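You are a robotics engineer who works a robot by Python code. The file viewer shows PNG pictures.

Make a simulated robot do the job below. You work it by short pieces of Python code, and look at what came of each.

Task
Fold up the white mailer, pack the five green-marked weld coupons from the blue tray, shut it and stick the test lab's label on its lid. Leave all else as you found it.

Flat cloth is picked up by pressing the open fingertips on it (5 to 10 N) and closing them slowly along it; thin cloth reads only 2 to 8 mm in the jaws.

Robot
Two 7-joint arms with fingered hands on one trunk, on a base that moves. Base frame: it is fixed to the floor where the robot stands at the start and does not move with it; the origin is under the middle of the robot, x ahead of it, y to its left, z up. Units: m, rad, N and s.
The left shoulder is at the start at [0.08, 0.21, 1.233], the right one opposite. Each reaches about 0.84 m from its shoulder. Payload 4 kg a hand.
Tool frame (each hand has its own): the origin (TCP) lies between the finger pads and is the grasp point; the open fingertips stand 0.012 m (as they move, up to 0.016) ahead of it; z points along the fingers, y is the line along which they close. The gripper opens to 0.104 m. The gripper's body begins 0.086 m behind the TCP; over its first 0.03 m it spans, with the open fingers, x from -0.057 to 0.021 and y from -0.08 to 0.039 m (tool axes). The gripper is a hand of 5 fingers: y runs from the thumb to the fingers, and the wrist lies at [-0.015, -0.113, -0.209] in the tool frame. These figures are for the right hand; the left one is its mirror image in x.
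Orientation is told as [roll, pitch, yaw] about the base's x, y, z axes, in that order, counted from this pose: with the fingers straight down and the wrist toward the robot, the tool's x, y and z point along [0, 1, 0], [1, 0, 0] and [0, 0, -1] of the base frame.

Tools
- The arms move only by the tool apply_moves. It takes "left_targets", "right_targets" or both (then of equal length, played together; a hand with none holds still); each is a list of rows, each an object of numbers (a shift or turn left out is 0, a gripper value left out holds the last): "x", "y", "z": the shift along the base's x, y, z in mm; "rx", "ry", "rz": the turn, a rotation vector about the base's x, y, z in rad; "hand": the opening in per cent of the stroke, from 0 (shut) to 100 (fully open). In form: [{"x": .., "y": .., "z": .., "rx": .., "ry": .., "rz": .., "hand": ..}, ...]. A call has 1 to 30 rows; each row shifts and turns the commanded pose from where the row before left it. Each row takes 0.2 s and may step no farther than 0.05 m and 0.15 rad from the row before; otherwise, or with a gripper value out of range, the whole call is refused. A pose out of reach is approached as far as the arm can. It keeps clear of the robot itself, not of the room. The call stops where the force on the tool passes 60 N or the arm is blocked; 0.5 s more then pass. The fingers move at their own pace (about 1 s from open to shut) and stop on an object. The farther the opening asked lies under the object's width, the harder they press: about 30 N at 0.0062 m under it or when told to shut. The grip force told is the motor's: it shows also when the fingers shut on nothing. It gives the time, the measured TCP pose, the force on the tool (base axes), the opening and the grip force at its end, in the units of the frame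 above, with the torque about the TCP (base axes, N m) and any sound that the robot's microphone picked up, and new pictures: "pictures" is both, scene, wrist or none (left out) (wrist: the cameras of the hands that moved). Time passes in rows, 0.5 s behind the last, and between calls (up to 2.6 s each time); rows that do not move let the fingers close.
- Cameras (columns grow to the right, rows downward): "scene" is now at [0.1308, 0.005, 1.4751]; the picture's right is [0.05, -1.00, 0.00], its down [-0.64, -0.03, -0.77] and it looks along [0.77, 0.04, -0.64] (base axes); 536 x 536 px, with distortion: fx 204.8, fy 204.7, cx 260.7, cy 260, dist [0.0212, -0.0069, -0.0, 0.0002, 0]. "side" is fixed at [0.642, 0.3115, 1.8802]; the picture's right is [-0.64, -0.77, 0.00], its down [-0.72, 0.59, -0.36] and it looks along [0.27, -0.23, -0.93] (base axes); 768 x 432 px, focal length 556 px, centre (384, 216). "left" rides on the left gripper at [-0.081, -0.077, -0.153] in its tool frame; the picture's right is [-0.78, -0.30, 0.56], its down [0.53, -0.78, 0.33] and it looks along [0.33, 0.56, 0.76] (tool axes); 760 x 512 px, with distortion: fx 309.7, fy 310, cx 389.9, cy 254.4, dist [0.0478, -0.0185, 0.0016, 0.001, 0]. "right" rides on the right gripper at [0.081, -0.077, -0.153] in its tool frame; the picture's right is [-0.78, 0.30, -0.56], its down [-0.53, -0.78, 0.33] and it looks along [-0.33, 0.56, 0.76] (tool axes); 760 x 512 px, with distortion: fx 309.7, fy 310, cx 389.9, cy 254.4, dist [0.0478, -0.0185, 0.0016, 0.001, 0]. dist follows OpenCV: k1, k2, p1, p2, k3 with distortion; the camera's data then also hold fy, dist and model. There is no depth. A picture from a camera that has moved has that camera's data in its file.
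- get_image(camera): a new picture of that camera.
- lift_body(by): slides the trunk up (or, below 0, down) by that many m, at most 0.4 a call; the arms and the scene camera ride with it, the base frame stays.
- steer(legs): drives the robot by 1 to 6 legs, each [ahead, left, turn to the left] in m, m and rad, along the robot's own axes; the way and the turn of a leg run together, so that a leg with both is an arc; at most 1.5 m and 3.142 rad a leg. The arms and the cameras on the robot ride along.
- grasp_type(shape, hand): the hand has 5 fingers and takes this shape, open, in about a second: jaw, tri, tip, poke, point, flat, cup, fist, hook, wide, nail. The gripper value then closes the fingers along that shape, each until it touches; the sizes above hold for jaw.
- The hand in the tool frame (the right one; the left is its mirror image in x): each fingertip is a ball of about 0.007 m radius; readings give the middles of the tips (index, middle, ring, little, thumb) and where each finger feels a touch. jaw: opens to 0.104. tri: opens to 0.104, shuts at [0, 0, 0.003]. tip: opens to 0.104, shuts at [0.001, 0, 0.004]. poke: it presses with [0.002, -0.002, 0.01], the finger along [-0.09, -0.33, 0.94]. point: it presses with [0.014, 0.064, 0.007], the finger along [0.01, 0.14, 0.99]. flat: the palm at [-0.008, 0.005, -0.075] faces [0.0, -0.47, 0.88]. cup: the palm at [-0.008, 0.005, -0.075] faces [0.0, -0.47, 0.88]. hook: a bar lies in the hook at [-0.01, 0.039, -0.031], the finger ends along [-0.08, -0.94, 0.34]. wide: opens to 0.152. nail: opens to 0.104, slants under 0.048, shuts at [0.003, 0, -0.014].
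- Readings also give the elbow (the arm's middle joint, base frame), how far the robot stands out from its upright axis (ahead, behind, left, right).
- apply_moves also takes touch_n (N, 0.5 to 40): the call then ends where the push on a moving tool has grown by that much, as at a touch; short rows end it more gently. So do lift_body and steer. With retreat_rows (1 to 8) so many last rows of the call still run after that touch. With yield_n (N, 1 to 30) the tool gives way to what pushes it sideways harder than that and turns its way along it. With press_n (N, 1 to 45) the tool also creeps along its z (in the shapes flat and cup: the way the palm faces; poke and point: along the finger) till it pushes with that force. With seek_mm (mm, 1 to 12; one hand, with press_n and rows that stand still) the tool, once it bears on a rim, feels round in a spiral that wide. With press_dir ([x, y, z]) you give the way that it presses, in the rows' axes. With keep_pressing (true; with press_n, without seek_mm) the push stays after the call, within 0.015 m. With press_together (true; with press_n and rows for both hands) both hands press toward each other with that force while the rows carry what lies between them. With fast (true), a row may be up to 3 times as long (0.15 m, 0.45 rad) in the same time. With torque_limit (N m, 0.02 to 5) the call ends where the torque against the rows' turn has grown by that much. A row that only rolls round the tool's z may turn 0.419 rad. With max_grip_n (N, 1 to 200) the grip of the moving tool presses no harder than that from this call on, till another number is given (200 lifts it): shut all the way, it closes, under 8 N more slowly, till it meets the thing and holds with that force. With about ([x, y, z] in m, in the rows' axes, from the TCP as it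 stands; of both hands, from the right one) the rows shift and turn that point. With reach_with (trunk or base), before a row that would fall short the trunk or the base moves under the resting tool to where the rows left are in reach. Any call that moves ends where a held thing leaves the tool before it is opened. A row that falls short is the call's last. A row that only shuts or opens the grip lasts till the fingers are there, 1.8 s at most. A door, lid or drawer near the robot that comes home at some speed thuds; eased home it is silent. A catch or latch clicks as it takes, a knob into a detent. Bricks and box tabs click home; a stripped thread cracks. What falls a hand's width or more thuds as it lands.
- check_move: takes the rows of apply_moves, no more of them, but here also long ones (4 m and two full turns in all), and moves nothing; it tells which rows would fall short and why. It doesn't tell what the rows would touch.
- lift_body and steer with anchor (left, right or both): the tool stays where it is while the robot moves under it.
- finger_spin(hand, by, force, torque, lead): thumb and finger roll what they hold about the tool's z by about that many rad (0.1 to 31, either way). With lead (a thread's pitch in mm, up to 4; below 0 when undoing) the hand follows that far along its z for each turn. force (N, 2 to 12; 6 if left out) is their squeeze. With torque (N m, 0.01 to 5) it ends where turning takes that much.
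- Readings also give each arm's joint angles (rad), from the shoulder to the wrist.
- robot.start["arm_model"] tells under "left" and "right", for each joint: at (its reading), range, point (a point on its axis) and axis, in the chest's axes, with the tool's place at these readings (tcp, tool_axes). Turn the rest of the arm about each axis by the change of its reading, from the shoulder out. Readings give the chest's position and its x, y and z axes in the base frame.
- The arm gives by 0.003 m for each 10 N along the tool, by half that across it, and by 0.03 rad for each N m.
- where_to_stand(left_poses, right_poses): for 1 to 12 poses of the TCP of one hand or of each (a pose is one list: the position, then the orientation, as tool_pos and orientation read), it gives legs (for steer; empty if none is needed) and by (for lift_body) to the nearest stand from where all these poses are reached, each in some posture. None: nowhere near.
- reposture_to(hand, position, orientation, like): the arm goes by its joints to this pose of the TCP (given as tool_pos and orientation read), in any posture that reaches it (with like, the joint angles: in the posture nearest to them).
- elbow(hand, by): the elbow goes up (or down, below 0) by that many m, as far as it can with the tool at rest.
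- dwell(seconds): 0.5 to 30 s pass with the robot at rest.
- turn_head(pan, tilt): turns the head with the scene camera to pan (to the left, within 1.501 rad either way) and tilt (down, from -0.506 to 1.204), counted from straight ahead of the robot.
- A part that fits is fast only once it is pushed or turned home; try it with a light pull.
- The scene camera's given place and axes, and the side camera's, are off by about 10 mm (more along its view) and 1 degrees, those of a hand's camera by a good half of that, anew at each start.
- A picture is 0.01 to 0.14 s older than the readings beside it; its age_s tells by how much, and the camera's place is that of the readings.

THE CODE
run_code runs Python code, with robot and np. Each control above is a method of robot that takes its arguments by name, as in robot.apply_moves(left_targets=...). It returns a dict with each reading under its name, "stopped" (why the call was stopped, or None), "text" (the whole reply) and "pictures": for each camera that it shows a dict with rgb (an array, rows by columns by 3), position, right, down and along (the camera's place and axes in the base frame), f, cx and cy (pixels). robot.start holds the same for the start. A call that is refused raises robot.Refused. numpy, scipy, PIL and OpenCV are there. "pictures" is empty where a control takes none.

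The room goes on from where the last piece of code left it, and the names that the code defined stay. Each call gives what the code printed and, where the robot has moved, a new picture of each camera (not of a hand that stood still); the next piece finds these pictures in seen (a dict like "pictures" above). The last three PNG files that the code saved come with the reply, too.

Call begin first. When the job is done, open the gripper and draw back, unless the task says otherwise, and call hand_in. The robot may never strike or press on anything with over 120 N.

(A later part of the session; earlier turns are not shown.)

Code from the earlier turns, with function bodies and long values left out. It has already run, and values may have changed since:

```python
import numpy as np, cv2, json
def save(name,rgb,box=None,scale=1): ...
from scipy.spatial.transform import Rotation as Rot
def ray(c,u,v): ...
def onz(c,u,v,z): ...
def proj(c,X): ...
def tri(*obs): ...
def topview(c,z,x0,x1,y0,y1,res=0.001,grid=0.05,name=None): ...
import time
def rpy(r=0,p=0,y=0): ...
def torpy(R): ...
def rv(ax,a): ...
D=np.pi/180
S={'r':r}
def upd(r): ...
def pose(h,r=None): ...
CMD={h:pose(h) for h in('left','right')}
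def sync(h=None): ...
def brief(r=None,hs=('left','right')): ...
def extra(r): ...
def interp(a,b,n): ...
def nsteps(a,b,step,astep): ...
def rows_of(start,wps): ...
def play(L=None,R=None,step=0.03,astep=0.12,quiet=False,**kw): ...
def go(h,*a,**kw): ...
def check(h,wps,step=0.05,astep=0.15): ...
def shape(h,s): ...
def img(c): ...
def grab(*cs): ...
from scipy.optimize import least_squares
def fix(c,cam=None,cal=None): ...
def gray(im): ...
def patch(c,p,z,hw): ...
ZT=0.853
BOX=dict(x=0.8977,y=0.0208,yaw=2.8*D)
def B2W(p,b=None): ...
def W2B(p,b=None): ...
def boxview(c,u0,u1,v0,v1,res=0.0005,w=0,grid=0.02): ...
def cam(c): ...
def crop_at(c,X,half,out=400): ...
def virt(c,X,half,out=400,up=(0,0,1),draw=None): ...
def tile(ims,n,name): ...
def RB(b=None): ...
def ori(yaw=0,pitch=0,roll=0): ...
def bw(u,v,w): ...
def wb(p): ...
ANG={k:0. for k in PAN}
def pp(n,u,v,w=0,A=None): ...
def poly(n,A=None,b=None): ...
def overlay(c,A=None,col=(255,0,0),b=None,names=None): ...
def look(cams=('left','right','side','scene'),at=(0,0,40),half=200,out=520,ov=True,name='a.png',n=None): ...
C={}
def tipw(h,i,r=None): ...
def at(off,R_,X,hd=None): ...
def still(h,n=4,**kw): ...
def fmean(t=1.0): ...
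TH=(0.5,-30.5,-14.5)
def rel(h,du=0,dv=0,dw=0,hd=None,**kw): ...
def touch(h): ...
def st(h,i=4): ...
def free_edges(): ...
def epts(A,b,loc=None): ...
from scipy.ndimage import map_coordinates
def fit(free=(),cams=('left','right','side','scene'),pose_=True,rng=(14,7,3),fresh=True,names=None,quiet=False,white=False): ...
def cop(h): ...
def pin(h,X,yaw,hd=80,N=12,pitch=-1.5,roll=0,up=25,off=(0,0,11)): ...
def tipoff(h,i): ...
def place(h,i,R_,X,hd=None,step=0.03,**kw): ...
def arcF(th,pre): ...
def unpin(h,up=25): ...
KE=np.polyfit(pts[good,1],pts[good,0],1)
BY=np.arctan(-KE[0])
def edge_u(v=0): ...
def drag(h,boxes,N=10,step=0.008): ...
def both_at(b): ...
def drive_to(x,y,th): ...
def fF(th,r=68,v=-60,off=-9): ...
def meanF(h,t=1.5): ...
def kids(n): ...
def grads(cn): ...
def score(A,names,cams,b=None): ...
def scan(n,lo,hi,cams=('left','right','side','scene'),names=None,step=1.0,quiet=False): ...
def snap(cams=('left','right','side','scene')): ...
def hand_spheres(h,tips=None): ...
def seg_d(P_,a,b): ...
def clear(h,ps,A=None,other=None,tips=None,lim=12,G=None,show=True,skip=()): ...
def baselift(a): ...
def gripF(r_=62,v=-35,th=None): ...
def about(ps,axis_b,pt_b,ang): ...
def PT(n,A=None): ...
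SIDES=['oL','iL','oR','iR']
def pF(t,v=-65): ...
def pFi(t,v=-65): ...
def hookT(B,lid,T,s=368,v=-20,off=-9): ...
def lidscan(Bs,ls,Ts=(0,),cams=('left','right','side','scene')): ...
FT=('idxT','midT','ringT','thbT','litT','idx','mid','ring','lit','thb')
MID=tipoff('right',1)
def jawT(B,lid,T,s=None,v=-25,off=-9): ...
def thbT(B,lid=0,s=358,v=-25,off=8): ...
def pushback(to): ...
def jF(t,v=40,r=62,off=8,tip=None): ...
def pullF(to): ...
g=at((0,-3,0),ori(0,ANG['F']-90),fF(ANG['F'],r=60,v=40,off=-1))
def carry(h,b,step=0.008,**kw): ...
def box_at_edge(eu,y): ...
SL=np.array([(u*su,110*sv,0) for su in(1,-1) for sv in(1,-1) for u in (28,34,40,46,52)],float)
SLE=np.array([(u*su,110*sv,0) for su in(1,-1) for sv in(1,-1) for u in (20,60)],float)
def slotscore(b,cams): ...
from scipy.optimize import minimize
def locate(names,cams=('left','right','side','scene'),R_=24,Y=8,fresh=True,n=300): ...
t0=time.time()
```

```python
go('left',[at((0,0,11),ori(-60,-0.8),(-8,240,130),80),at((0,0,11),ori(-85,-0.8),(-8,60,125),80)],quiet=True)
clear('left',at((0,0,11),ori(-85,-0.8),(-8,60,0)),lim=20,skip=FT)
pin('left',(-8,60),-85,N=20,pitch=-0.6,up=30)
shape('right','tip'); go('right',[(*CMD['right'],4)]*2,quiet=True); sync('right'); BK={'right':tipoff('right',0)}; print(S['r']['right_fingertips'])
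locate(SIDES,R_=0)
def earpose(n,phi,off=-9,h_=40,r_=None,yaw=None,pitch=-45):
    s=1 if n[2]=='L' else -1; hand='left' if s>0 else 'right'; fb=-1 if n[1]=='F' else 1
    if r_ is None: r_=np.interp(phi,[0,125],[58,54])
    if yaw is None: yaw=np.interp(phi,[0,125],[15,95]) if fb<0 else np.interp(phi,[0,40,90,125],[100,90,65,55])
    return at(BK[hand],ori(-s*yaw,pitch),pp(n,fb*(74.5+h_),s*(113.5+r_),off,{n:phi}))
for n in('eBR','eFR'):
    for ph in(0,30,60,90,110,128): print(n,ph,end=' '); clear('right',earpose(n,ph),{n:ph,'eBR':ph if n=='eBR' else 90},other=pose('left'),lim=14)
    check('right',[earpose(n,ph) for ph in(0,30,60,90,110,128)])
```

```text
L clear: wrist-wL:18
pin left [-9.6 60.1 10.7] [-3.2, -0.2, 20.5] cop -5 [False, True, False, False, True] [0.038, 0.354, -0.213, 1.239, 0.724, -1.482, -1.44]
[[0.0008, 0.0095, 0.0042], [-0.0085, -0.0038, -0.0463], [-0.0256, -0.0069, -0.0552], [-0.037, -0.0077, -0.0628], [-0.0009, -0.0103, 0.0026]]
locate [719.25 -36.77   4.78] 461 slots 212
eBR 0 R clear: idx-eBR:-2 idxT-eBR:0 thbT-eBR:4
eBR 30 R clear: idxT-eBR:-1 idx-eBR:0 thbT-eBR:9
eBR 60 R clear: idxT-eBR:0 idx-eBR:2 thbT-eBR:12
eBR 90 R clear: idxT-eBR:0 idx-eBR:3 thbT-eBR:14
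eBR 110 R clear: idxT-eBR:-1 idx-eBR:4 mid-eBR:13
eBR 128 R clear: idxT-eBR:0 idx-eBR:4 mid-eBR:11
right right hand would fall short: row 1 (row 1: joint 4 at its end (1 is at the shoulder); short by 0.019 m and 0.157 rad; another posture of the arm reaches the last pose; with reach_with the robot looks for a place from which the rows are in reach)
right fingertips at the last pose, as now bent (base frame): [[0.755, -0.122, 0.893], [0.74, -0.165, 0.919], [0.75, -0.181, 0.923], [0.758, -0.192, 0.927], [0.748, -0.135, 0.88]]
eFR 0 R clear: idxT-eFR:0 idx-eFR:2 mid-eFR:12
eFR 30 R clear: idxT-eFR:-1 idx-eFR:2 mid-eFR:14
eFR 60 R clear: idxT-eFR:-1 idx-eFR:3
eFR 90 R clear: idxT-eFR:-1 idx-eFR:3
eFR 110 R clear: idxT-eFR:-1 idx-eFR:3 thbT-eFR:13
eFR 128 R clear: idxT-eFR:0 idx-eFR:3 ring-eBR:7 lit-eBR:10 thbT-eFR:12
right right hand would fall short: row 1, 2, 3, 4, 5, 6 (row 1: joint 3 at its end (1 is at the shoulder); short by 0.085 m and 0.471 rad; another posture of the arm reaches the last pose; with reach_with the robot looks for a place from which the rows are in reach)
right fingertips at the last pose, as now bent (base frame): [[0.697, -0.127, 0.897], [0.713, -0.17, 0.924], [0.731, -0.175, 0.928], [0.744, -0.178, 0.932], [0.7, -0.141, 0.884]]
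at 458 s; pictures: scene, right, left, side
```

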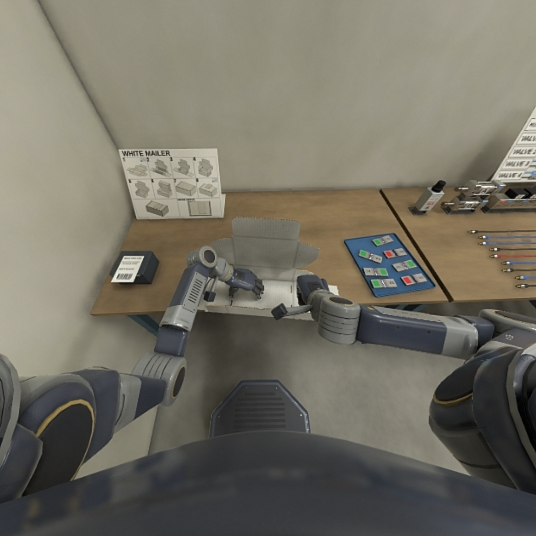

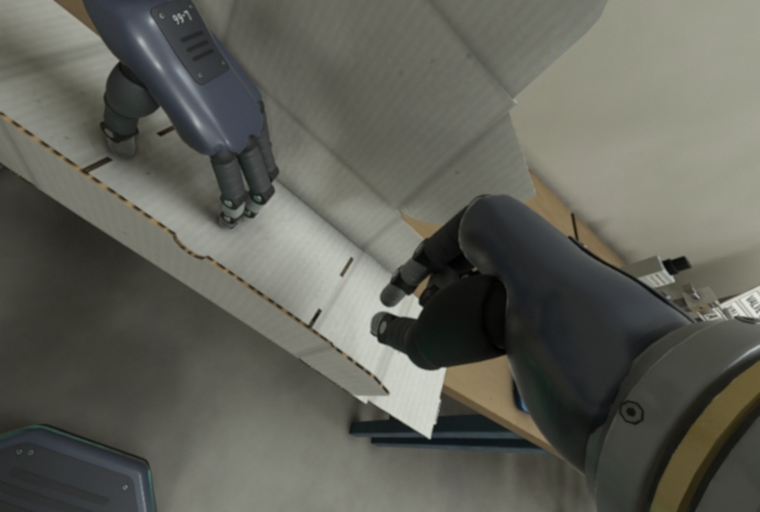

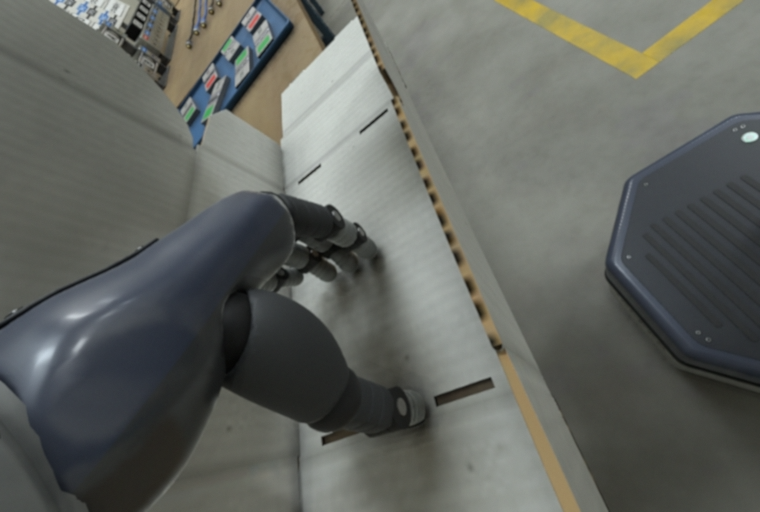

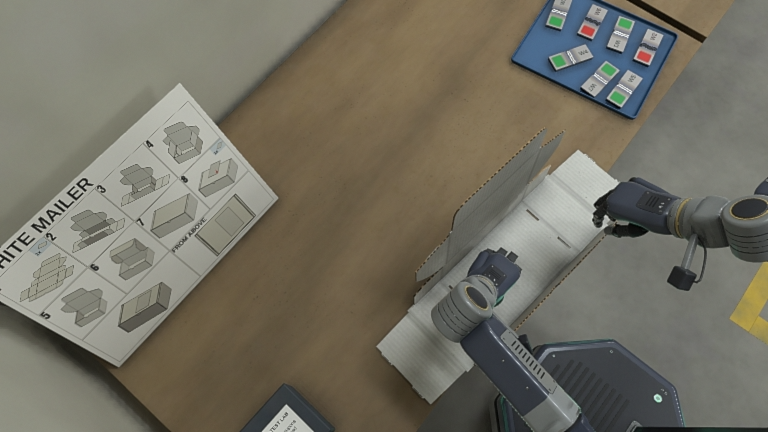

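```python
AM=robot.start['arm_model']
def chest(r=None):
    r=r or S['r']; return np.array(r['chest position']),np.array(r['chest axes']).T
def fk(h,q,ch=None):
    m=AM[h]; cp,cR=ch or chest(); Rm=np.eye(3); t=np.zeros(3); pts=[];axs=[]
    for i in range(7):
        a=Rm@m['axis'][i]; p=Rm@m['point'][i]+t; pts.append(cp+cR@p); axs.append(cR@a)
        Q=rv(a,q[i]-m['at'][i]); Rm=Q@Rm; t=Q@(t-p)+p
    return cp+cR@(Rm@m['tcp']+t),cR@Rm@np.array(m['tool_axes']).T,np.array(pts),np.array(axs)
QN={'left':np.array([0.1,0.4,0,1.4,0,-1.3,0]),'right':np.array([-0.1,0.4,0,1.4,0,-1.3,0])}
def ik(h,ps,q0,ch=None,wn=0.004):
    lo,hi=np.array(AM[h]['range']).T
    def f(q):
        p,R_,_,_=fk(h,q,ch); return np.r_[(p-ps[0]),0.3*Rot.from_matrix(R_@ps[1].T).as_rotvec(),wn*(q-QN[h])*[1,.3,1.5,.2,.5,.3,.3]]
    s=least_squares(f,np.clip(q0,lo+.03,hi-.03),bounds=(lo+.02,hi-.02)); return s.x,np.linalg.norm(s.fun[:6])
def chest_at(u,v,yaw=0,z=None):
    p=bw(u,v,0); p[2]=z or chest()[0][2]; return p,rv([0,0,1],BOX['yaw']+yaw*D)
def ikpath(h,wps,ch=None,q=None,show=True):
    q=QN[h] if q is None else q; out=[]
    for w in wps:
        q,e=ik(h,w,q,ch); out.append((q,e))
        if show: print('  ',np.round(q,2),'err',round(e,3),'elbow',np.round(wb(fk(h,q,ch)[2][3])))
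    return out
for h in('left','right'): print(fk(h,S['r'][h+'_joint angles'])[0]-pose(h)[0],S['r'][h+'_joint angles'])
def earpose(n,phi,off=-9,h_=40,r_=None,yaw=None,pitch=-42,dr=0):
    s=1 if n[2]=='L' else -1; hand='left' if s>0 else 'right'; fb=-1 if n[1]=='F' else 1
    if r_ is None: r_=np.interp(phi,[0,125],[58,54])
    if yaw is None: yaw=np.interp(phi,[0,90,125],[55,85,90]) if fb<0 else np.interp(phi,[0,40,90,125],[100,88,65,55])
    return at(BK[hand],ori(-s*yaw,pitch),pp(n,fb*(74.5+h_),s*(113.5+r_+dr),off,{n:phi}))
ch=chest_at(-385,0,0,1.26)
ikpath('right',[earpose('eBR',p) for p in(0,60,128)]+[earpose('eFR',p) for p in(0,60,128)],ch); ikpath('left',[pose('left')],ch);
```

```text
[-0.0031 -0.0004  0.0007] [0.04, 0.354, -0.211, 1.241, 0.726, -1.484, -1.44]
[-0.0015 -0.0018 -0.0004] [1.018, 0.983, -2.138, 2.239, 0.04, -1.429, 1.431]
   [ 0.5   0.77 -0.31  0.55  1.44 -1.99 -1.97] err 0.0 elbow [-139. -308.  179.]
   [ 0.36  0.25  0.19  1.28  1.3  -1.9  -1.69] err 0.0 elbow [-256. -226.  112.]
   [ 0.19 -0.18  0.13  1.69  1.41 -1.28 -1.58] err 0.0 elbow [-380. -194.  116.]
   [ 0.51 -0.34  0.35  1.77  1.46 -1.79 -1.74] err 0.0 elbow [-407. -146.  131.]
   [ 0.42  0.01  0.23  1.54  1.35 -1.94 -1.67] err 0.0 elbow [-321. -199.  107.]
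   [ 0.23  0.11  0.15  1.45  1.34 -1.94 -1.66] err 0.0 elbow [-295. -210.  107.]
   [-0.06  0.15 -0.06  1.73  0.66 -1.69 -1.22] err 0.0 elbow [-282.  210.  108.]
at 458 s; pictures: none, as the robot has not moved
```

```python
def repost(h,ps,q=None):
    if q is None: q,e=ik(h,ps,QN[h])
    r=upd(robot.reposture_to(hand=h,position=[float(x) for x in ps[0]],orientation=[float(x) for x in torpy(ps[1])],like=[float(x) for x in q])); sync(h)
    print('repost',np.round(r[h+'_joint angles'],2),r['stopped'],np.round(wb(r[h+'_elbow'])))
def drive_rel(u,v,yaw,anchor=None):
    X,Y,T=S['r']['robot x, y, heading']; t=bw(u,v,0); th=BOX['yaw']+yaw*D; d=rv([0,0,1],-(T+th)/2)@[t[0]-X,t[1]-Y,0]
    kw=dict(anchor=anchor) if anchor else {}
    r=upd(robot.steer(legs=[[float(d[0]),float(d[1]),float(th-T)]],**kw)); sync(); print('base',np.round(wb([*r['robot x, y, heading'][:2],ZT])),round((r['robot x, y, heading'][2]-BOX['yaw'])/D,1),r['stopped'])
def trunk(z,anchor=None):
    kw=dict(anchor=anchor) if anchor else {}
    r=upd(robot.lift_body(by=float(z-S['r']['chest position'][2]),**kw)); sync(); print('chest z',r['chest position'][2],r['stopped'])
go('right',at(BK['right'],ori(30,-15),(-60,-260,190)),quiet=True)
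repost('right',at(BK['right'],ori(50,-30),(-60,-270,200)))
drive_rel(-385,-10,3,'left'); trunk(1.275,'left')
still('left',4,press_n=20,keep_pressing=True,quiet=True)
locate(SIDES,R_=0)
for n in('eBR','eFR'): check('right',[earpose(n,0,dr=45,off=-16,h_=60)]+[earpose(n,ph) for ph in(0,30,60,90,110,128)])
```

```text
repost [ 0.83  0.07  0.16  1.92  1.26 -1.92 -1.24] None [-345. -232.  182.]
base [-386.   -9.    0.] 2.8 None
chest z 1.2793 None
locate [718.67 -36.66   4.94] 544 slots 189
right every row is in reach
right fingertips at the last pose, as now bent (base frame): [[0.752, -0.121, 0.893], [0.738, -0.164, 0.922], [0.749, -0.179, 0.926], [0.756, -0.19, 0.93], [0.745, -0.135, 0.881]]
right every row is in reach
right fingertips at the last pose, as now bent (base frame): [[0.694, -0.127, 0.897], [0.706, -0.17, 0.926], [0.724, -0.176, 0.93], [0.736, -0.18, 0.935], [0.696, -0.141, 0.885]]
at 472 s; pictures: scene, right, side
```

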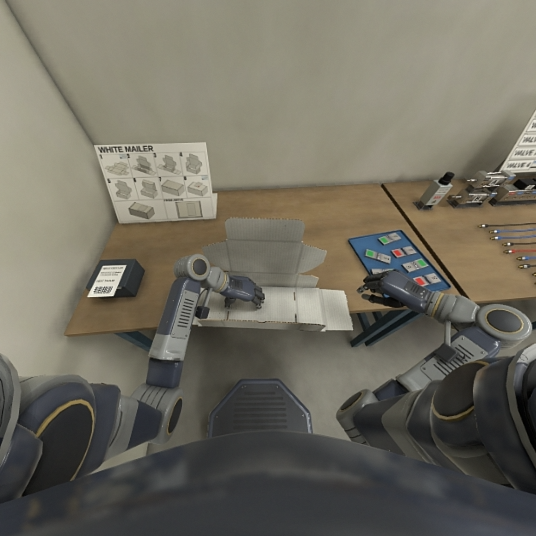

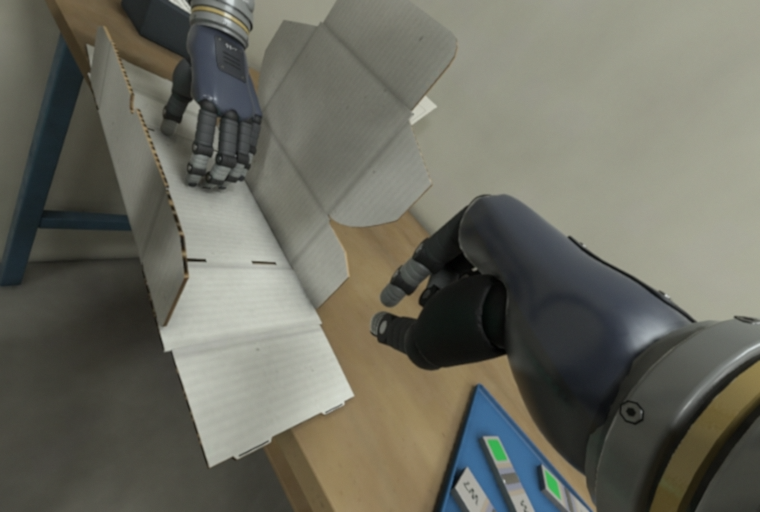

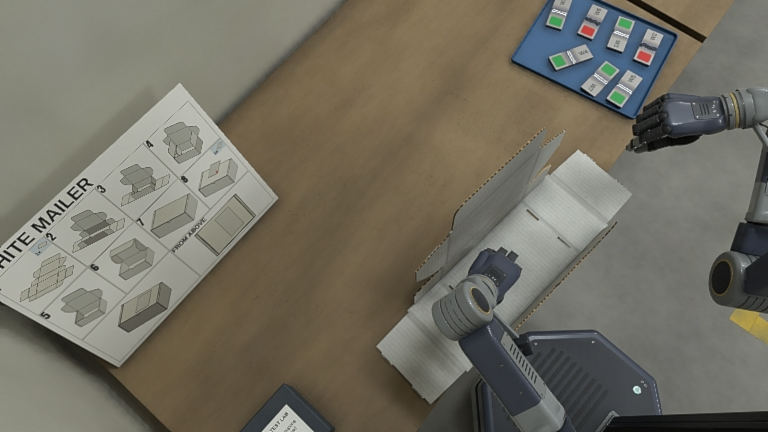

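```python
def settle(h,ps,n=1):
    go(h,ps,quiet=True); sync(h); go(h,ps,quiet=True)
def fold_ear(n,to=126,hold=2,start=0):
    h='left' if n[2]=='L' else 'right'
    go(h,[earpose(n,start,dr=45,off=-18,h_=90)],quiet=True); settle(h,earpose(n,start,dr=40,off=-18))
    go(h,[earpose(n,start,off=-18),earpose(n,start)],quiet=True,step=0.012)
    go(h,[earpose(n,p) for p in np.linspace(start,60,9)[1:]],quiet=True,step=0.012); print(60,fmean(0.6),touch(h))
    if S['r']['stopped']: return
    go(h,[earpose(n,p) for p in np.linspace(60,to,10)[1:]],quiet=True,step=0.012); print(to,fmean(hold),touch(h))
    snap(); scan(n,to-20,to+10)
    go(h,[earpose(n,p) for p in np.linspace(to,76,5)[1:]],quiet=True,step=0.02)
    rel(h,0,(60 if h=='left' else -60),30,quiet=True)
    snap(); scan(n,65,115)
fold_ear('eBR')
lidscan(np.arange(80,98,1),np.arange(-6,6,2),(-4,0,4))
look(('right','side','scene','left'),at=(20,-110,40),half=130)
```

```text
60 {'left': array([ 0.05,  1.7 , 19.3 ]), 'right': array([ 0.64, -1.86, -0.6 ])} [[0.0042, 0.0154, 0.0088], None, None, None, None]
126 {'left': array([-0.14,  0.71, 19.9 ]), 'right': array([-0.33, -1.48, -0.2 ])} [[0.0039, 0.0171, 0.0063], None, None, None, None]
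scan eBR [(126.0, 31), (108.0, 11)]
scan eBR [(90.0, 76), (114.0, 21)]
B,lid,T 88.0 -2.0 4.0 235
at 488 s; pictures: scene, right, side, a.png
```

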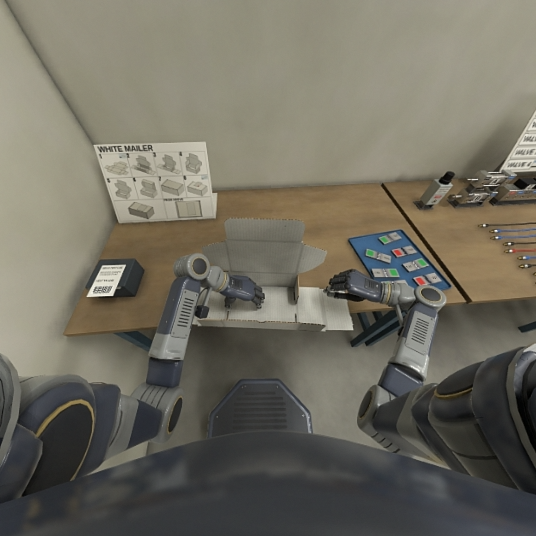

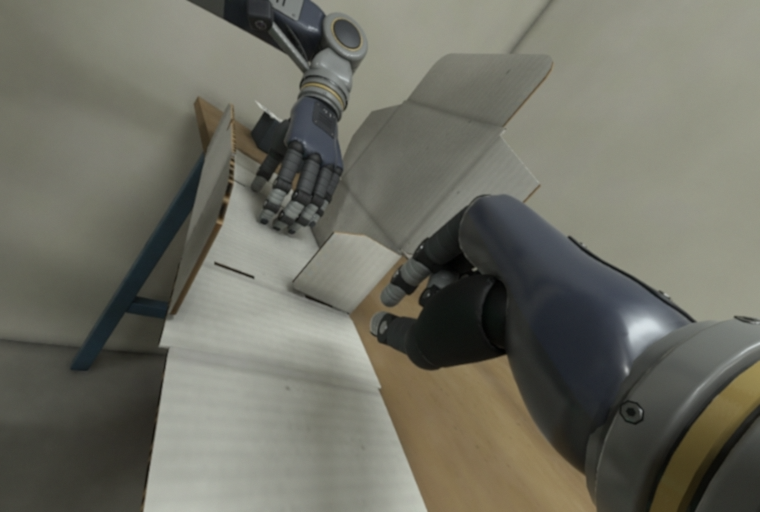

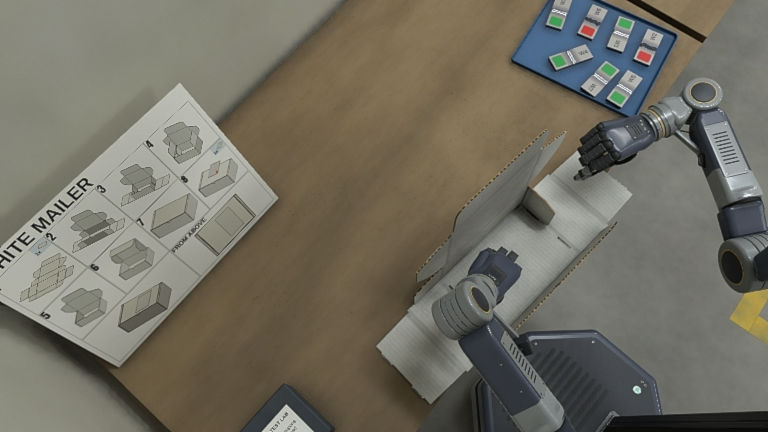

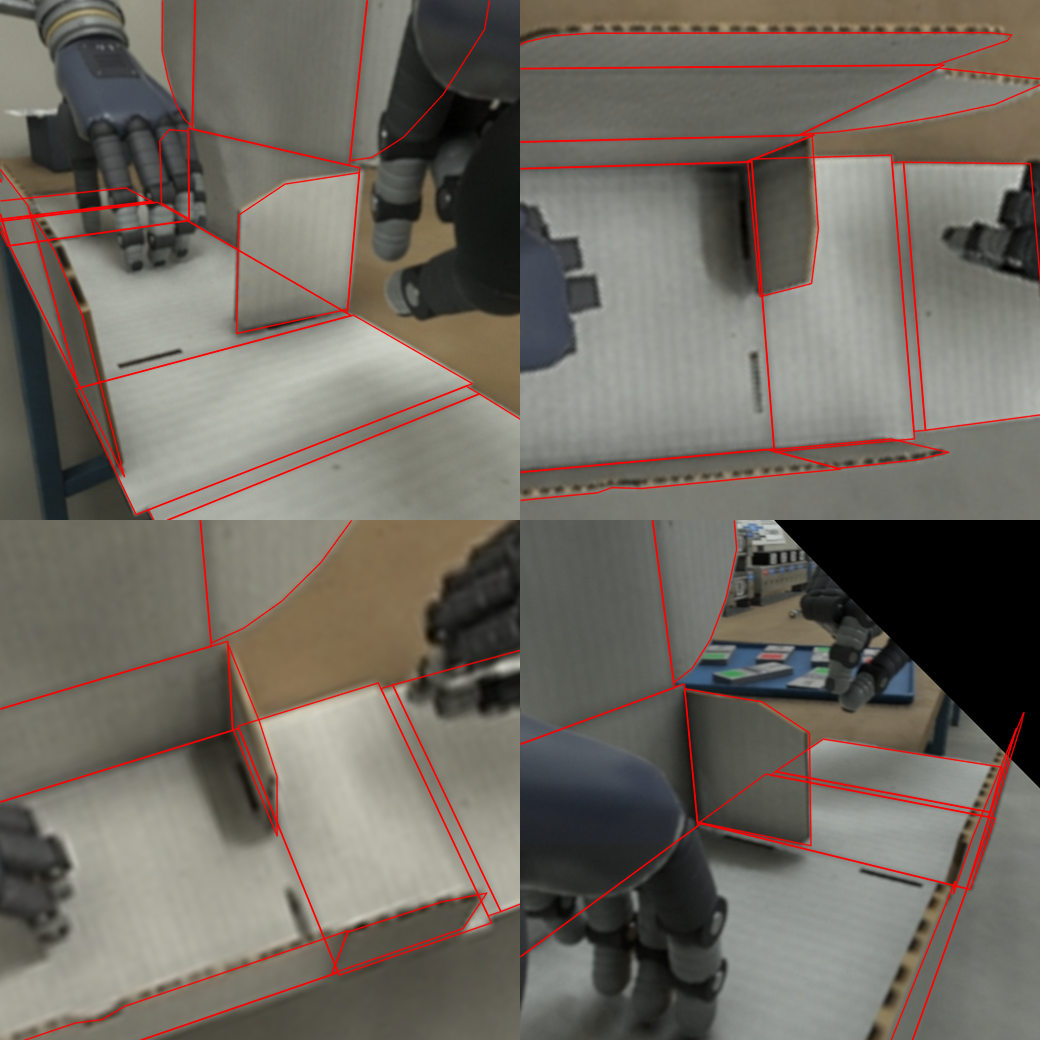

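```python
def bkF(t,v=-70,off=-9,h='right'):
    s=1 if h=='left' else -1
    return at(BK[h],ori(-s*35,-40),fF(t,r=62,v=v,off=off))
clear('right',bkF(108),{'F':108},other=pose('left'),lim=14)
go('right',[at(BK['right'],ori(55,-42),(-60,-240,110)),at(BK['right'],ori(45,-42),(-125,-200,110)),bkF(60)],quiet=True); sync('right')
def nudgeF(to,h='right',v=-70):
    go(h,[bkF(t,v=v,h=h) for t in np.linspace(70,to,6)],quiet=True,step=0.012); fmean(1)
    go(h,[bkF(t,v=v,h=h) for t in np.linspace(to,68,4)],quiet=True,step=0.02); snap(); scan('F',76,104)
nudgeF(110)
```

```text
R clear: idxT-F:0 idx-F:7 thbT-F:8
!! off by right 0.1507
!! off by right 0.1541
!! off by right 0.1483
scan F [(85.0, 189)]
at 493 s; pictures: scene, right, side
```

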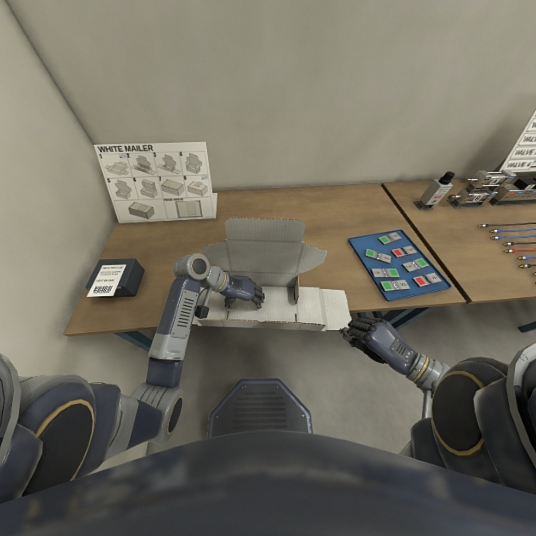

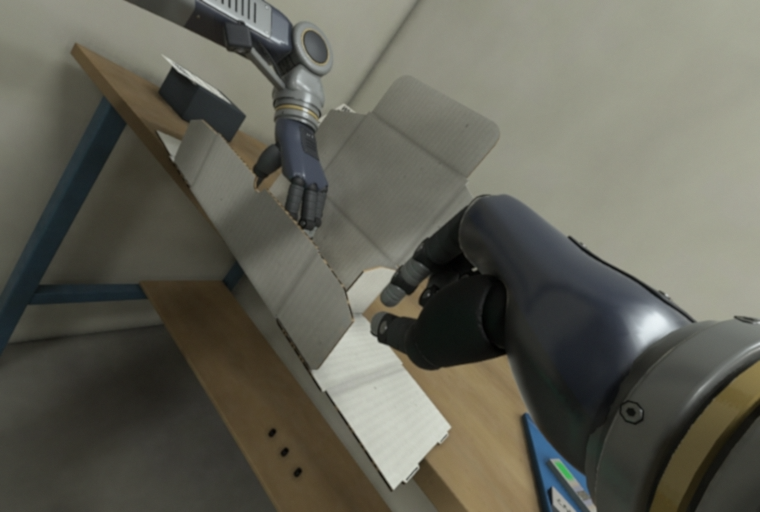

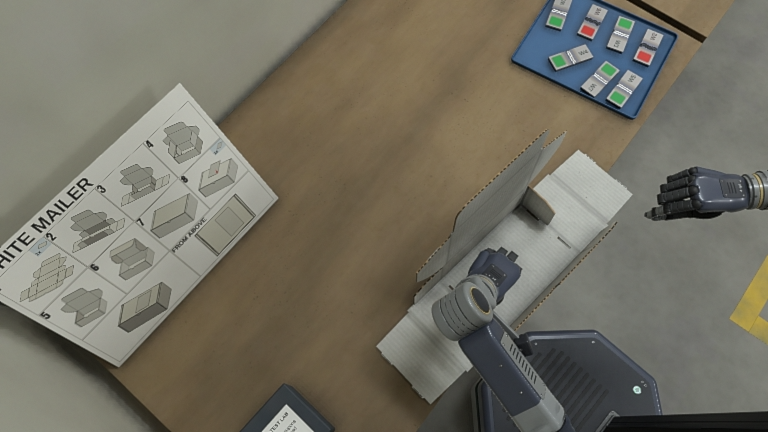

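```python
extra(S['r'])
_play=play
class Short(Exception): pass
def play(L=None,R=None,force=False,**kw):
    W={h:([w] if isinstance(w,tuple) else w) for h,w in(('left',L),('right',R)) if w is not None}
    if not force:
        for h,w in W.items():
            if max(np.linalg.norm(x[0]-CMD[h][0]) for x in w)>0.02 or max(Rot.from_matrix(x[1]@CMD[h][1].T).magnitude() for x in w)>0.1:
                ws=w if len(w)<=30 else w[::2]
                t=robot.check_move(**{h+'_targets':rows_of(CMD[h],[x[:2] for x in ws])})['text']
                if 'every row is in reach' not in t: raise Short(t[:600])
    r=_play(L=L,R=R,**kw)
    for h,w in W.items():
        if not r['stopped'] and not any(k in kw for k in('press_n','yield_n')) and np.linalg.norm(pose(h)[0]-w[-1][0])>0.012:
            extra(r); raise Short('off '+h)
    return r
sync(); drive_rel(-490,-10,3,'left'); still('left',4,press_n=20,keep_pressing=True,quiet=True); locate(SIDES,R_=0)
go('right',[bkF(55,v=-120),bkF(60)],quiet=True); sync('right')
nudgeF(110)
```

```text
| left_still pressing with: 20
  | left_touch: [-, [0.0082, 0.05, 0.0127], -, -, [-0.0039, -0.0546, 0.0102]]
  | right hand out of reach, approached as far as the arm can: row 1 (row 1: the arm would meet the robot's body; short by 0.018 m and 0.017 rad)
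  | right joints allow a turn about the tool's z of: [0.0, -3.142]
base [-487.  -12.    0.] 3.1 None
locate [720.23 -36.55   5.09] 413 slots 85
Traceback (most recent call last):
  File "code60", line 19, in <module>
    go('right',[bkF(55,v=-120),bkF(60)],quiet=True); sync('right')
    ~~^^^^^^^^^^^^^^^^^^^^^^^^^^^^^^^^^^^^^^^^^^^^^
  File "code5", line 67, in go
    def go(h,*a,**kw): return play(**{h[0].upper():(a[0] if len(a)==1 else tuple(a))},**kw)
                              ~~~~^^^^^^^^^^^^^^^^^^^^^^^^^^^^^^^^^^^^^^^^^^^^^^^^^^^^^^^^^
  File "code60", line 12, in play
    if 'every row is in reach' not in t: raise Short(t[:600])
                                         ^^^^^^^^^^^^^^^^^^^^
Short: right hand would fall short: row 1, 2 (row 1: the arm would meet the robot's body; short by 0.146 m and 0.227 rad; another posture of the arm reaches the last pose; with reach_with the robot looks for a place from which the rows are in reach)
right fingertips at the last pose, as now bent (base frame): [[0.613, -0.116, 0.902], [0.587, -0.15, 0.932], [0.592, -0.168, 0.937], [0.595, -0.181, 0.941], [0.602, -0.127, 0.89]]
at 497 s; pictures: scene, right, side
```

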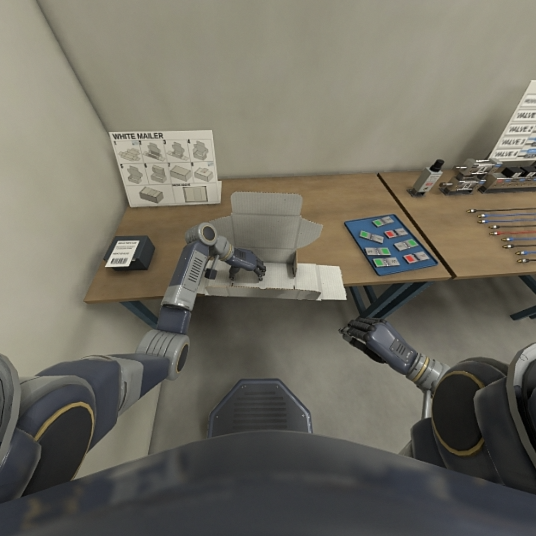

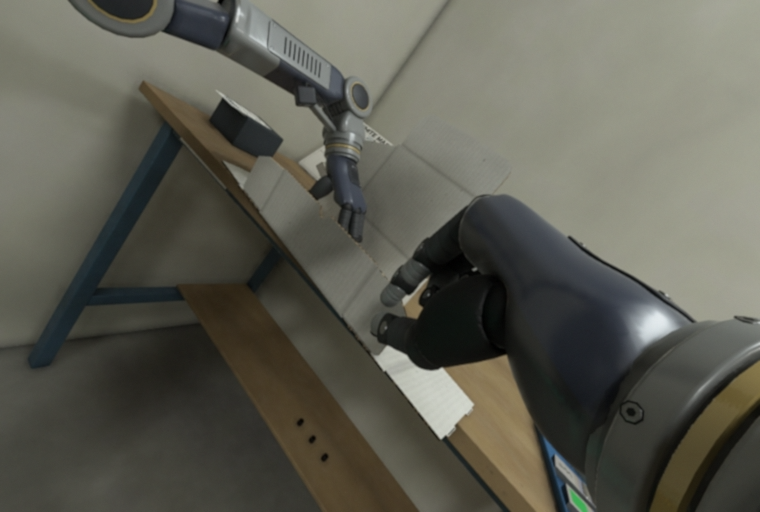

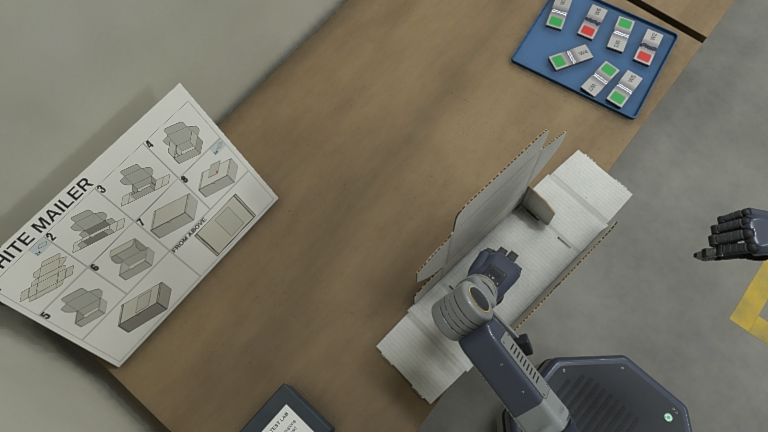

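```python
print(S['r']['right_joint angles'],wb(S['r']['right_elbow']))
def ik(h,ps,q0,ch=None,wn=0.002,ey=0.30):
    lo,hi=np.array(AM[h]['range']).T; cp,cR=ch or chest(); s_=1 if h=='left' else -1
    def f(q):
        p,R_,pts,_=fk(h,q,ch); el=cR.T@(pts[3]-cp)
        return np.r_[(p-ps[0]),0.3*Rot.from_matrix(R_@ps[1].T).as_rotvec(),wn*(q-QN[h])*[.5,.2,.5,.1,.3,.2,.2],0.04*(s_*el[1]-ey),0.03*np.maximum(0,0.25-np.minimum(q-lo,hi-q))]
    s=least_squares(f,np.clip(q0,lo+.03,hi-.03),bounds=(lo+.02,hi-.02)); return s.x,np.linalg.norm(s.fun[:6])
ikpath('right',[bkF(55,v=-120),bkF(110)]+[earpose('eFR',p) for p in(0,60,128)])
hv=at(BK['right'],ori(45,-40),(-150,-210,110)); repost('right',hv)
go('right',[bkF(55,v=-120),bkF(60)],quiet=True); sync('right')
nudgeF(110)
```

```text
[0.475, -0.476, 0.6, 1.977, 1.641, -1.796, -1.611] [-537.1415 -145.2633  164.3   ]
   [-0.47 -0.69  0.38  1.9   1.93 -0.46 -1.8 ] err 0.0 elbow [-586. -312.  202.]
   [-0.65 -0.47  0.41  1.88  1.4  -0.31 -1.27] err 0.0 elbow [-527. -310.  164.]
   [-0.85 -0.42  1.1   1.57  1.82 -1.18 -1.69] err 0.0 elbow [-500. -309.  152.]
   [-1.8  -0.6   1.68  1.2   2.06 -1.29 -1.77] err 0.001 elbow [-377. -385.  175.]
   [-1.85 -0.62  1.57  1.29  2.06 -1.27 -1.78] err 0.05 elbow [-368. -389.  179.]
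repost [-0.5  -0.76  0.9   1.96  1.96 -1.04 -1.59] None [-594. -315.  213.]
scan F [(94.0, 192)]
at 505 s; pictures: scene, right, side
```

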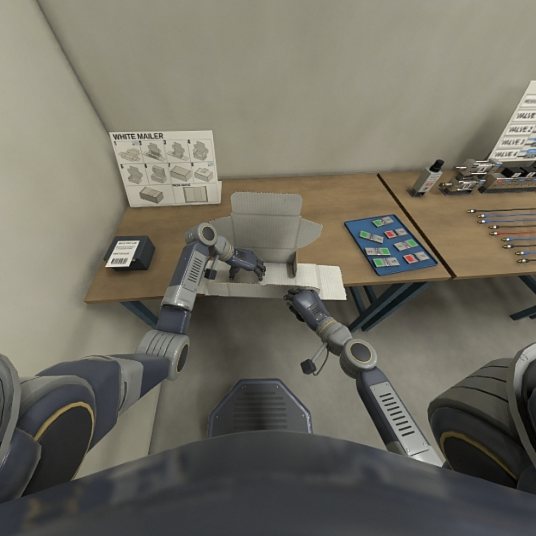

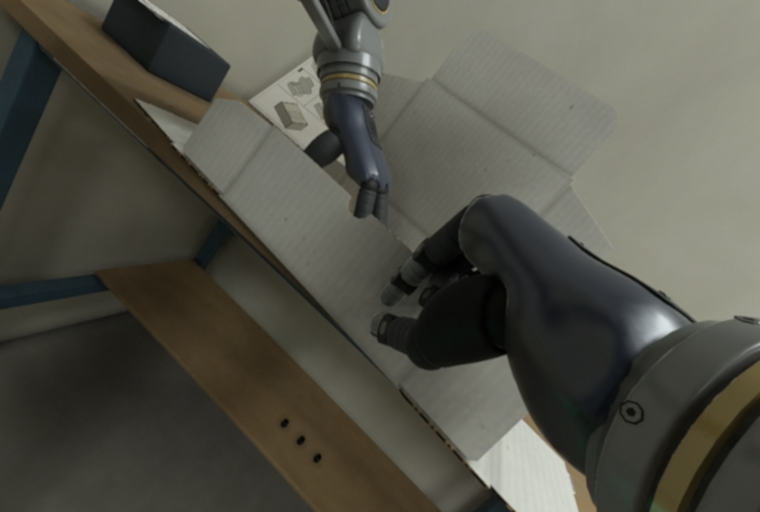

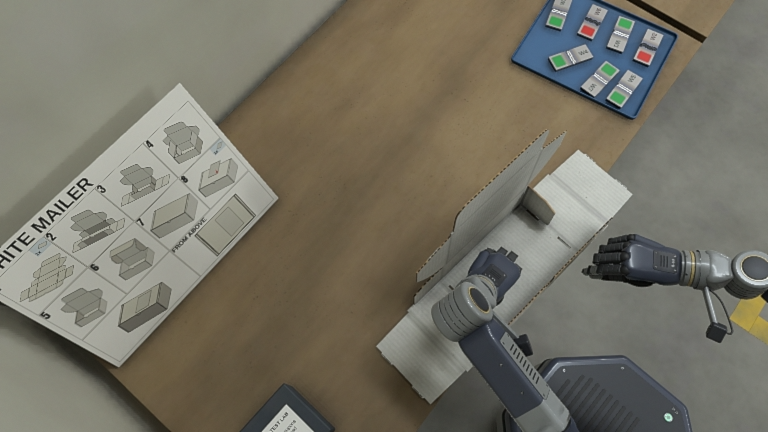

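```python
def earpose(n,phi,off=-9,h_=None,r_=None,yaw=None,pitch=-40,dr=0):
    s=1 if n[2]=='L' else -1; hand='left' if s>0 else 'right'; fb=-1 if n[1]=='F' else 1
    if h_ is None: h_=np.interp(phi,[30,90],[34,42])
    if r_ is None: r_=np.interp(phi,[0,125],[58,54])
    if yaw is None: yaw=np.interp(phi,[0,90,125],[35,72,80]) if fb<0 else np.interp(phi,[0,40,90,125],[100,88,65,55])
    return at(BK[hand],ori(-s*yaw,pitch),pp(n,fb*(74.5+h_),s*(113.5+r_+dr),off,{n:phi}))
for ph in(0,30,60,90,110,128): print(ph,end=' '); clear('right',earpose('eFR',ph),{'eFR':ph},other=pose('left'),lim=12)
check('right',[earpose('eFR',0,off=-25)]+[earpose('eFR',p) for p in(0,30,60,90,110,126)])
```

```text
0 R clear: idxT-eFR:0 idx-eFR:3 mid-eFR:8 thbT-eFR:11
30 R clear: idxT-eFR:0 idx-eFR:3 mid-eFR:10
60 R clear: idxT-eFR:0 idx-eFR:3
90 R clear: idxT-eFR:0 idx-eFR:2
110 R clear: idxT-eFR:0 idx-eFR:1 ring-eBR:9 mid-eBR:11
128 R clear: idx-eFR:-1 idxT-eFR:0 ring-eBR:6 lit-eBR:9
right every row is in reach
right fingertips at the last pose, as now bent (base frame): [[0.706, -0.128, 0.892], [0.711, -0.172, 0.922], [0.727, -0.181, 0.926], [0.739, -0.187, 0.931], [0.705, -0.144, 0.88]]
at 505 s; pictures: scene, side
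```

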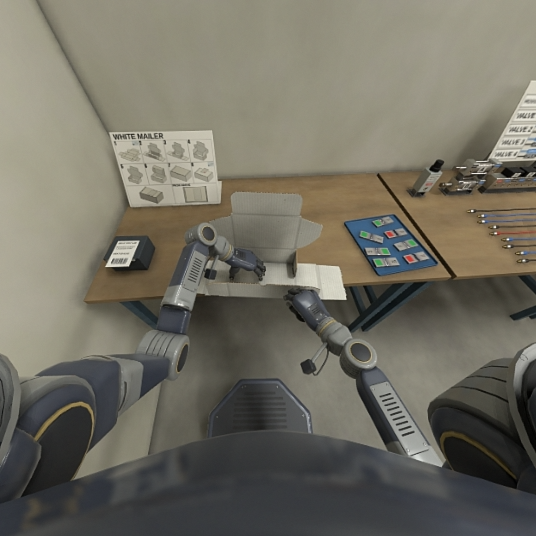

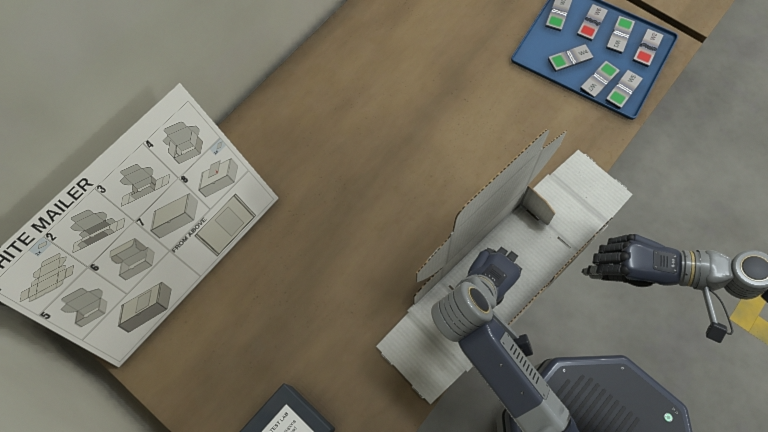

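```python
def fold_ear(n,to=126,hold=2,start=0,approach=True):
    h='left' if n[2]=='L' else 'right'
    if approach:
        go(h,[earpose(n,start,dr=45,off=-18,h_=90)],quiet=True); settle(h,earpose(n,start,dr=40,off=-18))
    else: settle(h,earpose(n,start,off=-22))
    go(h,[earpose(n,start,off=-18),earpose(n,start)],quiet=True,step=0.012)
    for a,b in((start,30),(30,60)):
        go(h,[earpose(n,p) for p in np.linspace(a,b,5)[1:]],quiet=True,step=0.012); f=fmean(0.6); print(b,f[h],touch(h))
        if np.linalg.norm(f[h])>6: raise Short('force')
    go(h,[earpose(n,p) for p in np.linspace(60,to,10)[1:]],quiet=True,step=0.012); print(to,fmean(hold),touch(h))
    snap(); scan(n,to-20,to+10)
    go(h,[earpose(n,p) for p in np.linspace(to,76,5)[1:]],quiet=True,step=0.02)
    rel(h,0,(60 if h=='left' else -60),30,quiet=True)
    snap(); scan(n,65,115)
ANG['F']=92
fold_ear('eFR',approach=False); scan('F',78,104)
locate(SIDES,R_=0)
look(('right','side','scene','left'),at=(0,-110,40),half=130)
```

```text
30 [-0.5   0.04 -0.2 ] [[-0.0047, 0.0087, 0.0109], None, None, None, None]
60 [-0.03 -0.3   0.  ] [[0.0043, 0.0176, 0.0061], None, None, None, None]
126 {'left': array([-1.03,  0.79, 20.6 ]), 'right': array([ 0.34, -0.73, -0.2 ])} [[0.0043, 0.0166, 0.0059], None, None, None, None]
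scan eFR [(122.0, 28)]
scan eFR [(86.0, 64), (113.0, 27)]
scan F [(89.0, 177)]
locate [720.2  -36.79   5.07] 328 slots 44
at 519 s; pictures: scene, right, side, a.png
```

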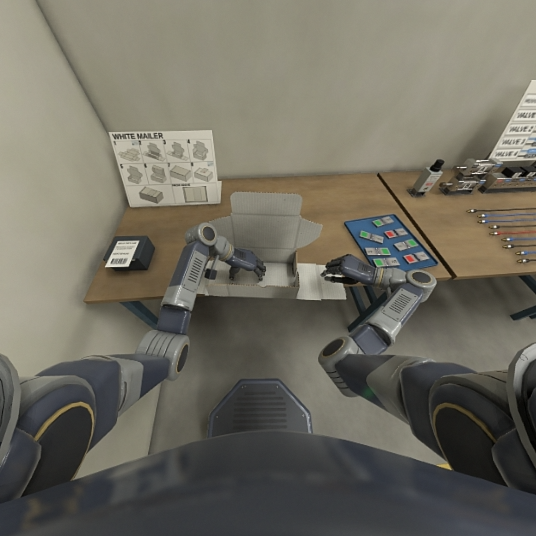

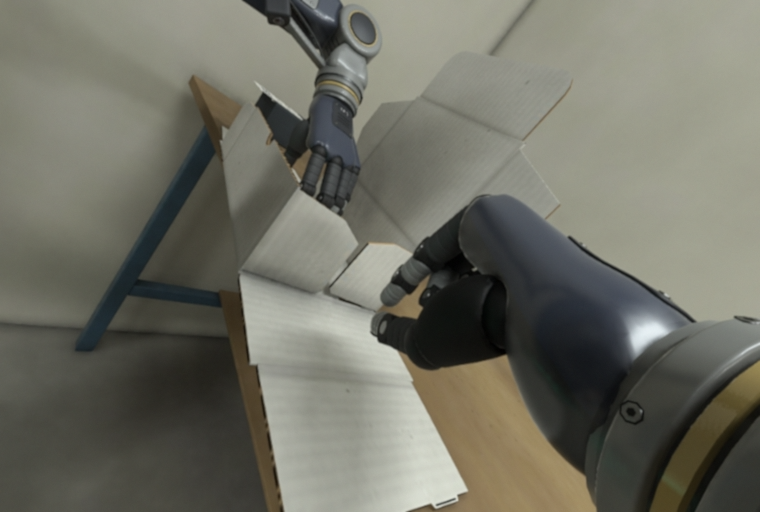

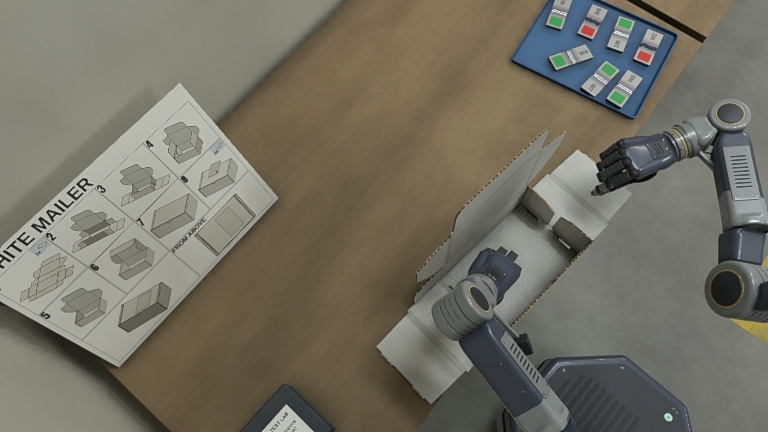

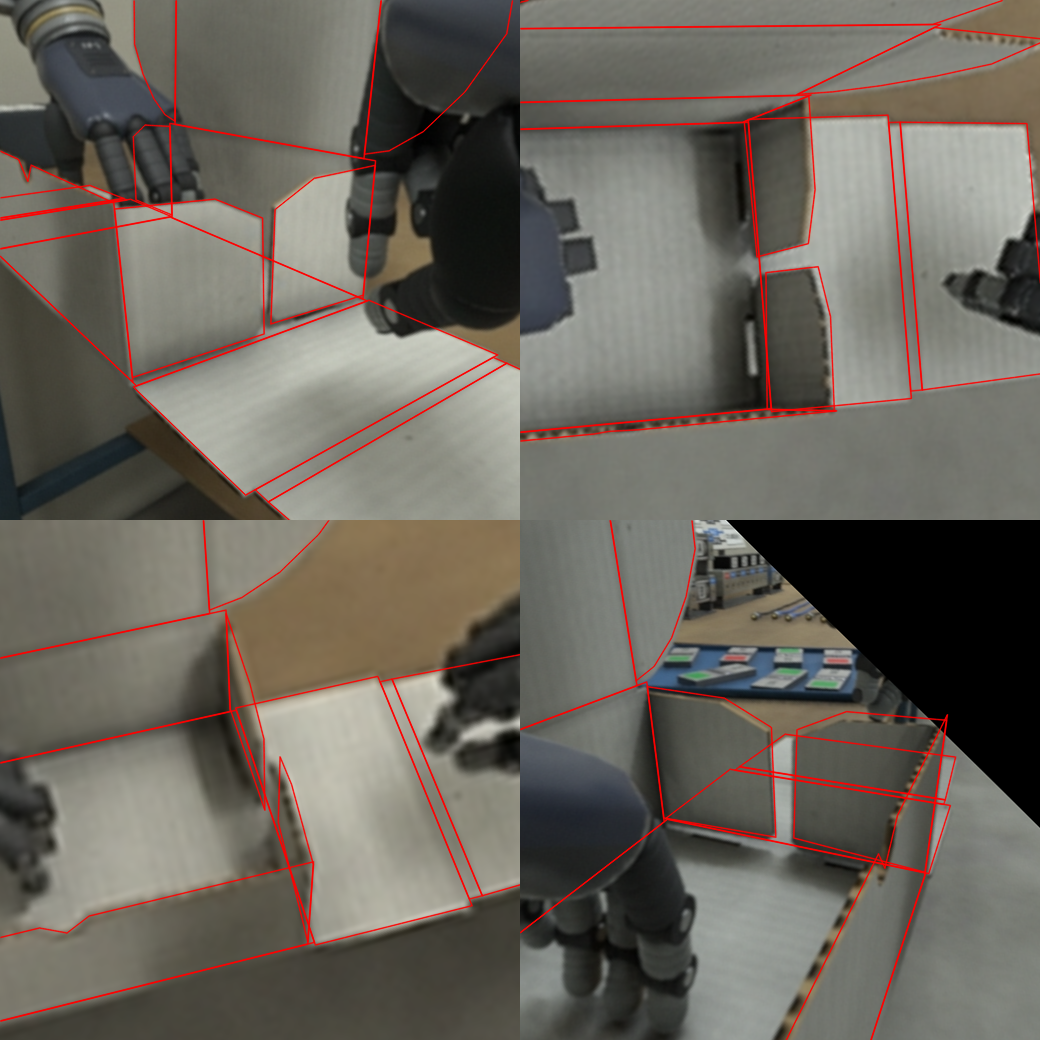

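```python
go('right',[earpose('eFR',p) for p in (76,86,96,106,114,122,127,131)],quiet=True,step=0.015); fmean(2)
go('right',[earpose('eFR',p) for p in np.linspace(131,76,5)[1:]],quiet=True,step=0.02); rel('right',0,-80,40,quiet=True)
snap(); scan('eFR',65,115); scan('F',78,104)
shape('right','nail'); go('right',[(*CMD['right'],45)]*2,quiet=True); sync('right')
def sidepose(n,th,r_=156,u=-42,off=-9,yaw=70,rho=0):
    s=1 if n=='L' else -1; T=(TH[0]*(-s),TH[1],TH[2])
    return at(T,ori(-s*yaw,np.interp(th,[0,50,95],[-30,-25,-12])),pp('i'+n,u,s*(117+r_),off,{'o'+n:th,'s'+n:rho/2,'i'+n:rho/2}))
print(edge_u(-290))
for t in(0,30,60,92): print(t,end=' '); clear('right',sidepose('R',t),{'oR':t},other=pose('left'),lim=14)
pre=[sidepose('R',0,r_=200,off=70),sidepose('R',0,r_=195,off=-15),sidepose('R',0,off=-15)]
check('right',pre+[sidepose('R',t) for t in(0,30,60,92)])
```

```text
scan eFR [(96.0, 64), (69.0, 16)]
scan F [(89.0, 182)]
-7.666033817143827
0 R clear: thbT-table:-16 thb-table:-11 thb-iR:-4 thbT-iR:1 idxT-iR:14
30 R clear: thbT-iR:0 thb-iR:3
60 R clear: thbT-iR:0 thb-iR:10
92 R clear: thbT-iR:-1
right every row is in reach
right fingertips at the last pose, as now bent (base frame): [[0.703, -0.102, 1.022], [0.702, -0.144, 1.046], [0.716, -0.153, 1.054], [0.726, -0.158, 1.059], [0.687, -0.16, 1.008]]
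at 529 s; pictures: scene, right, side
```

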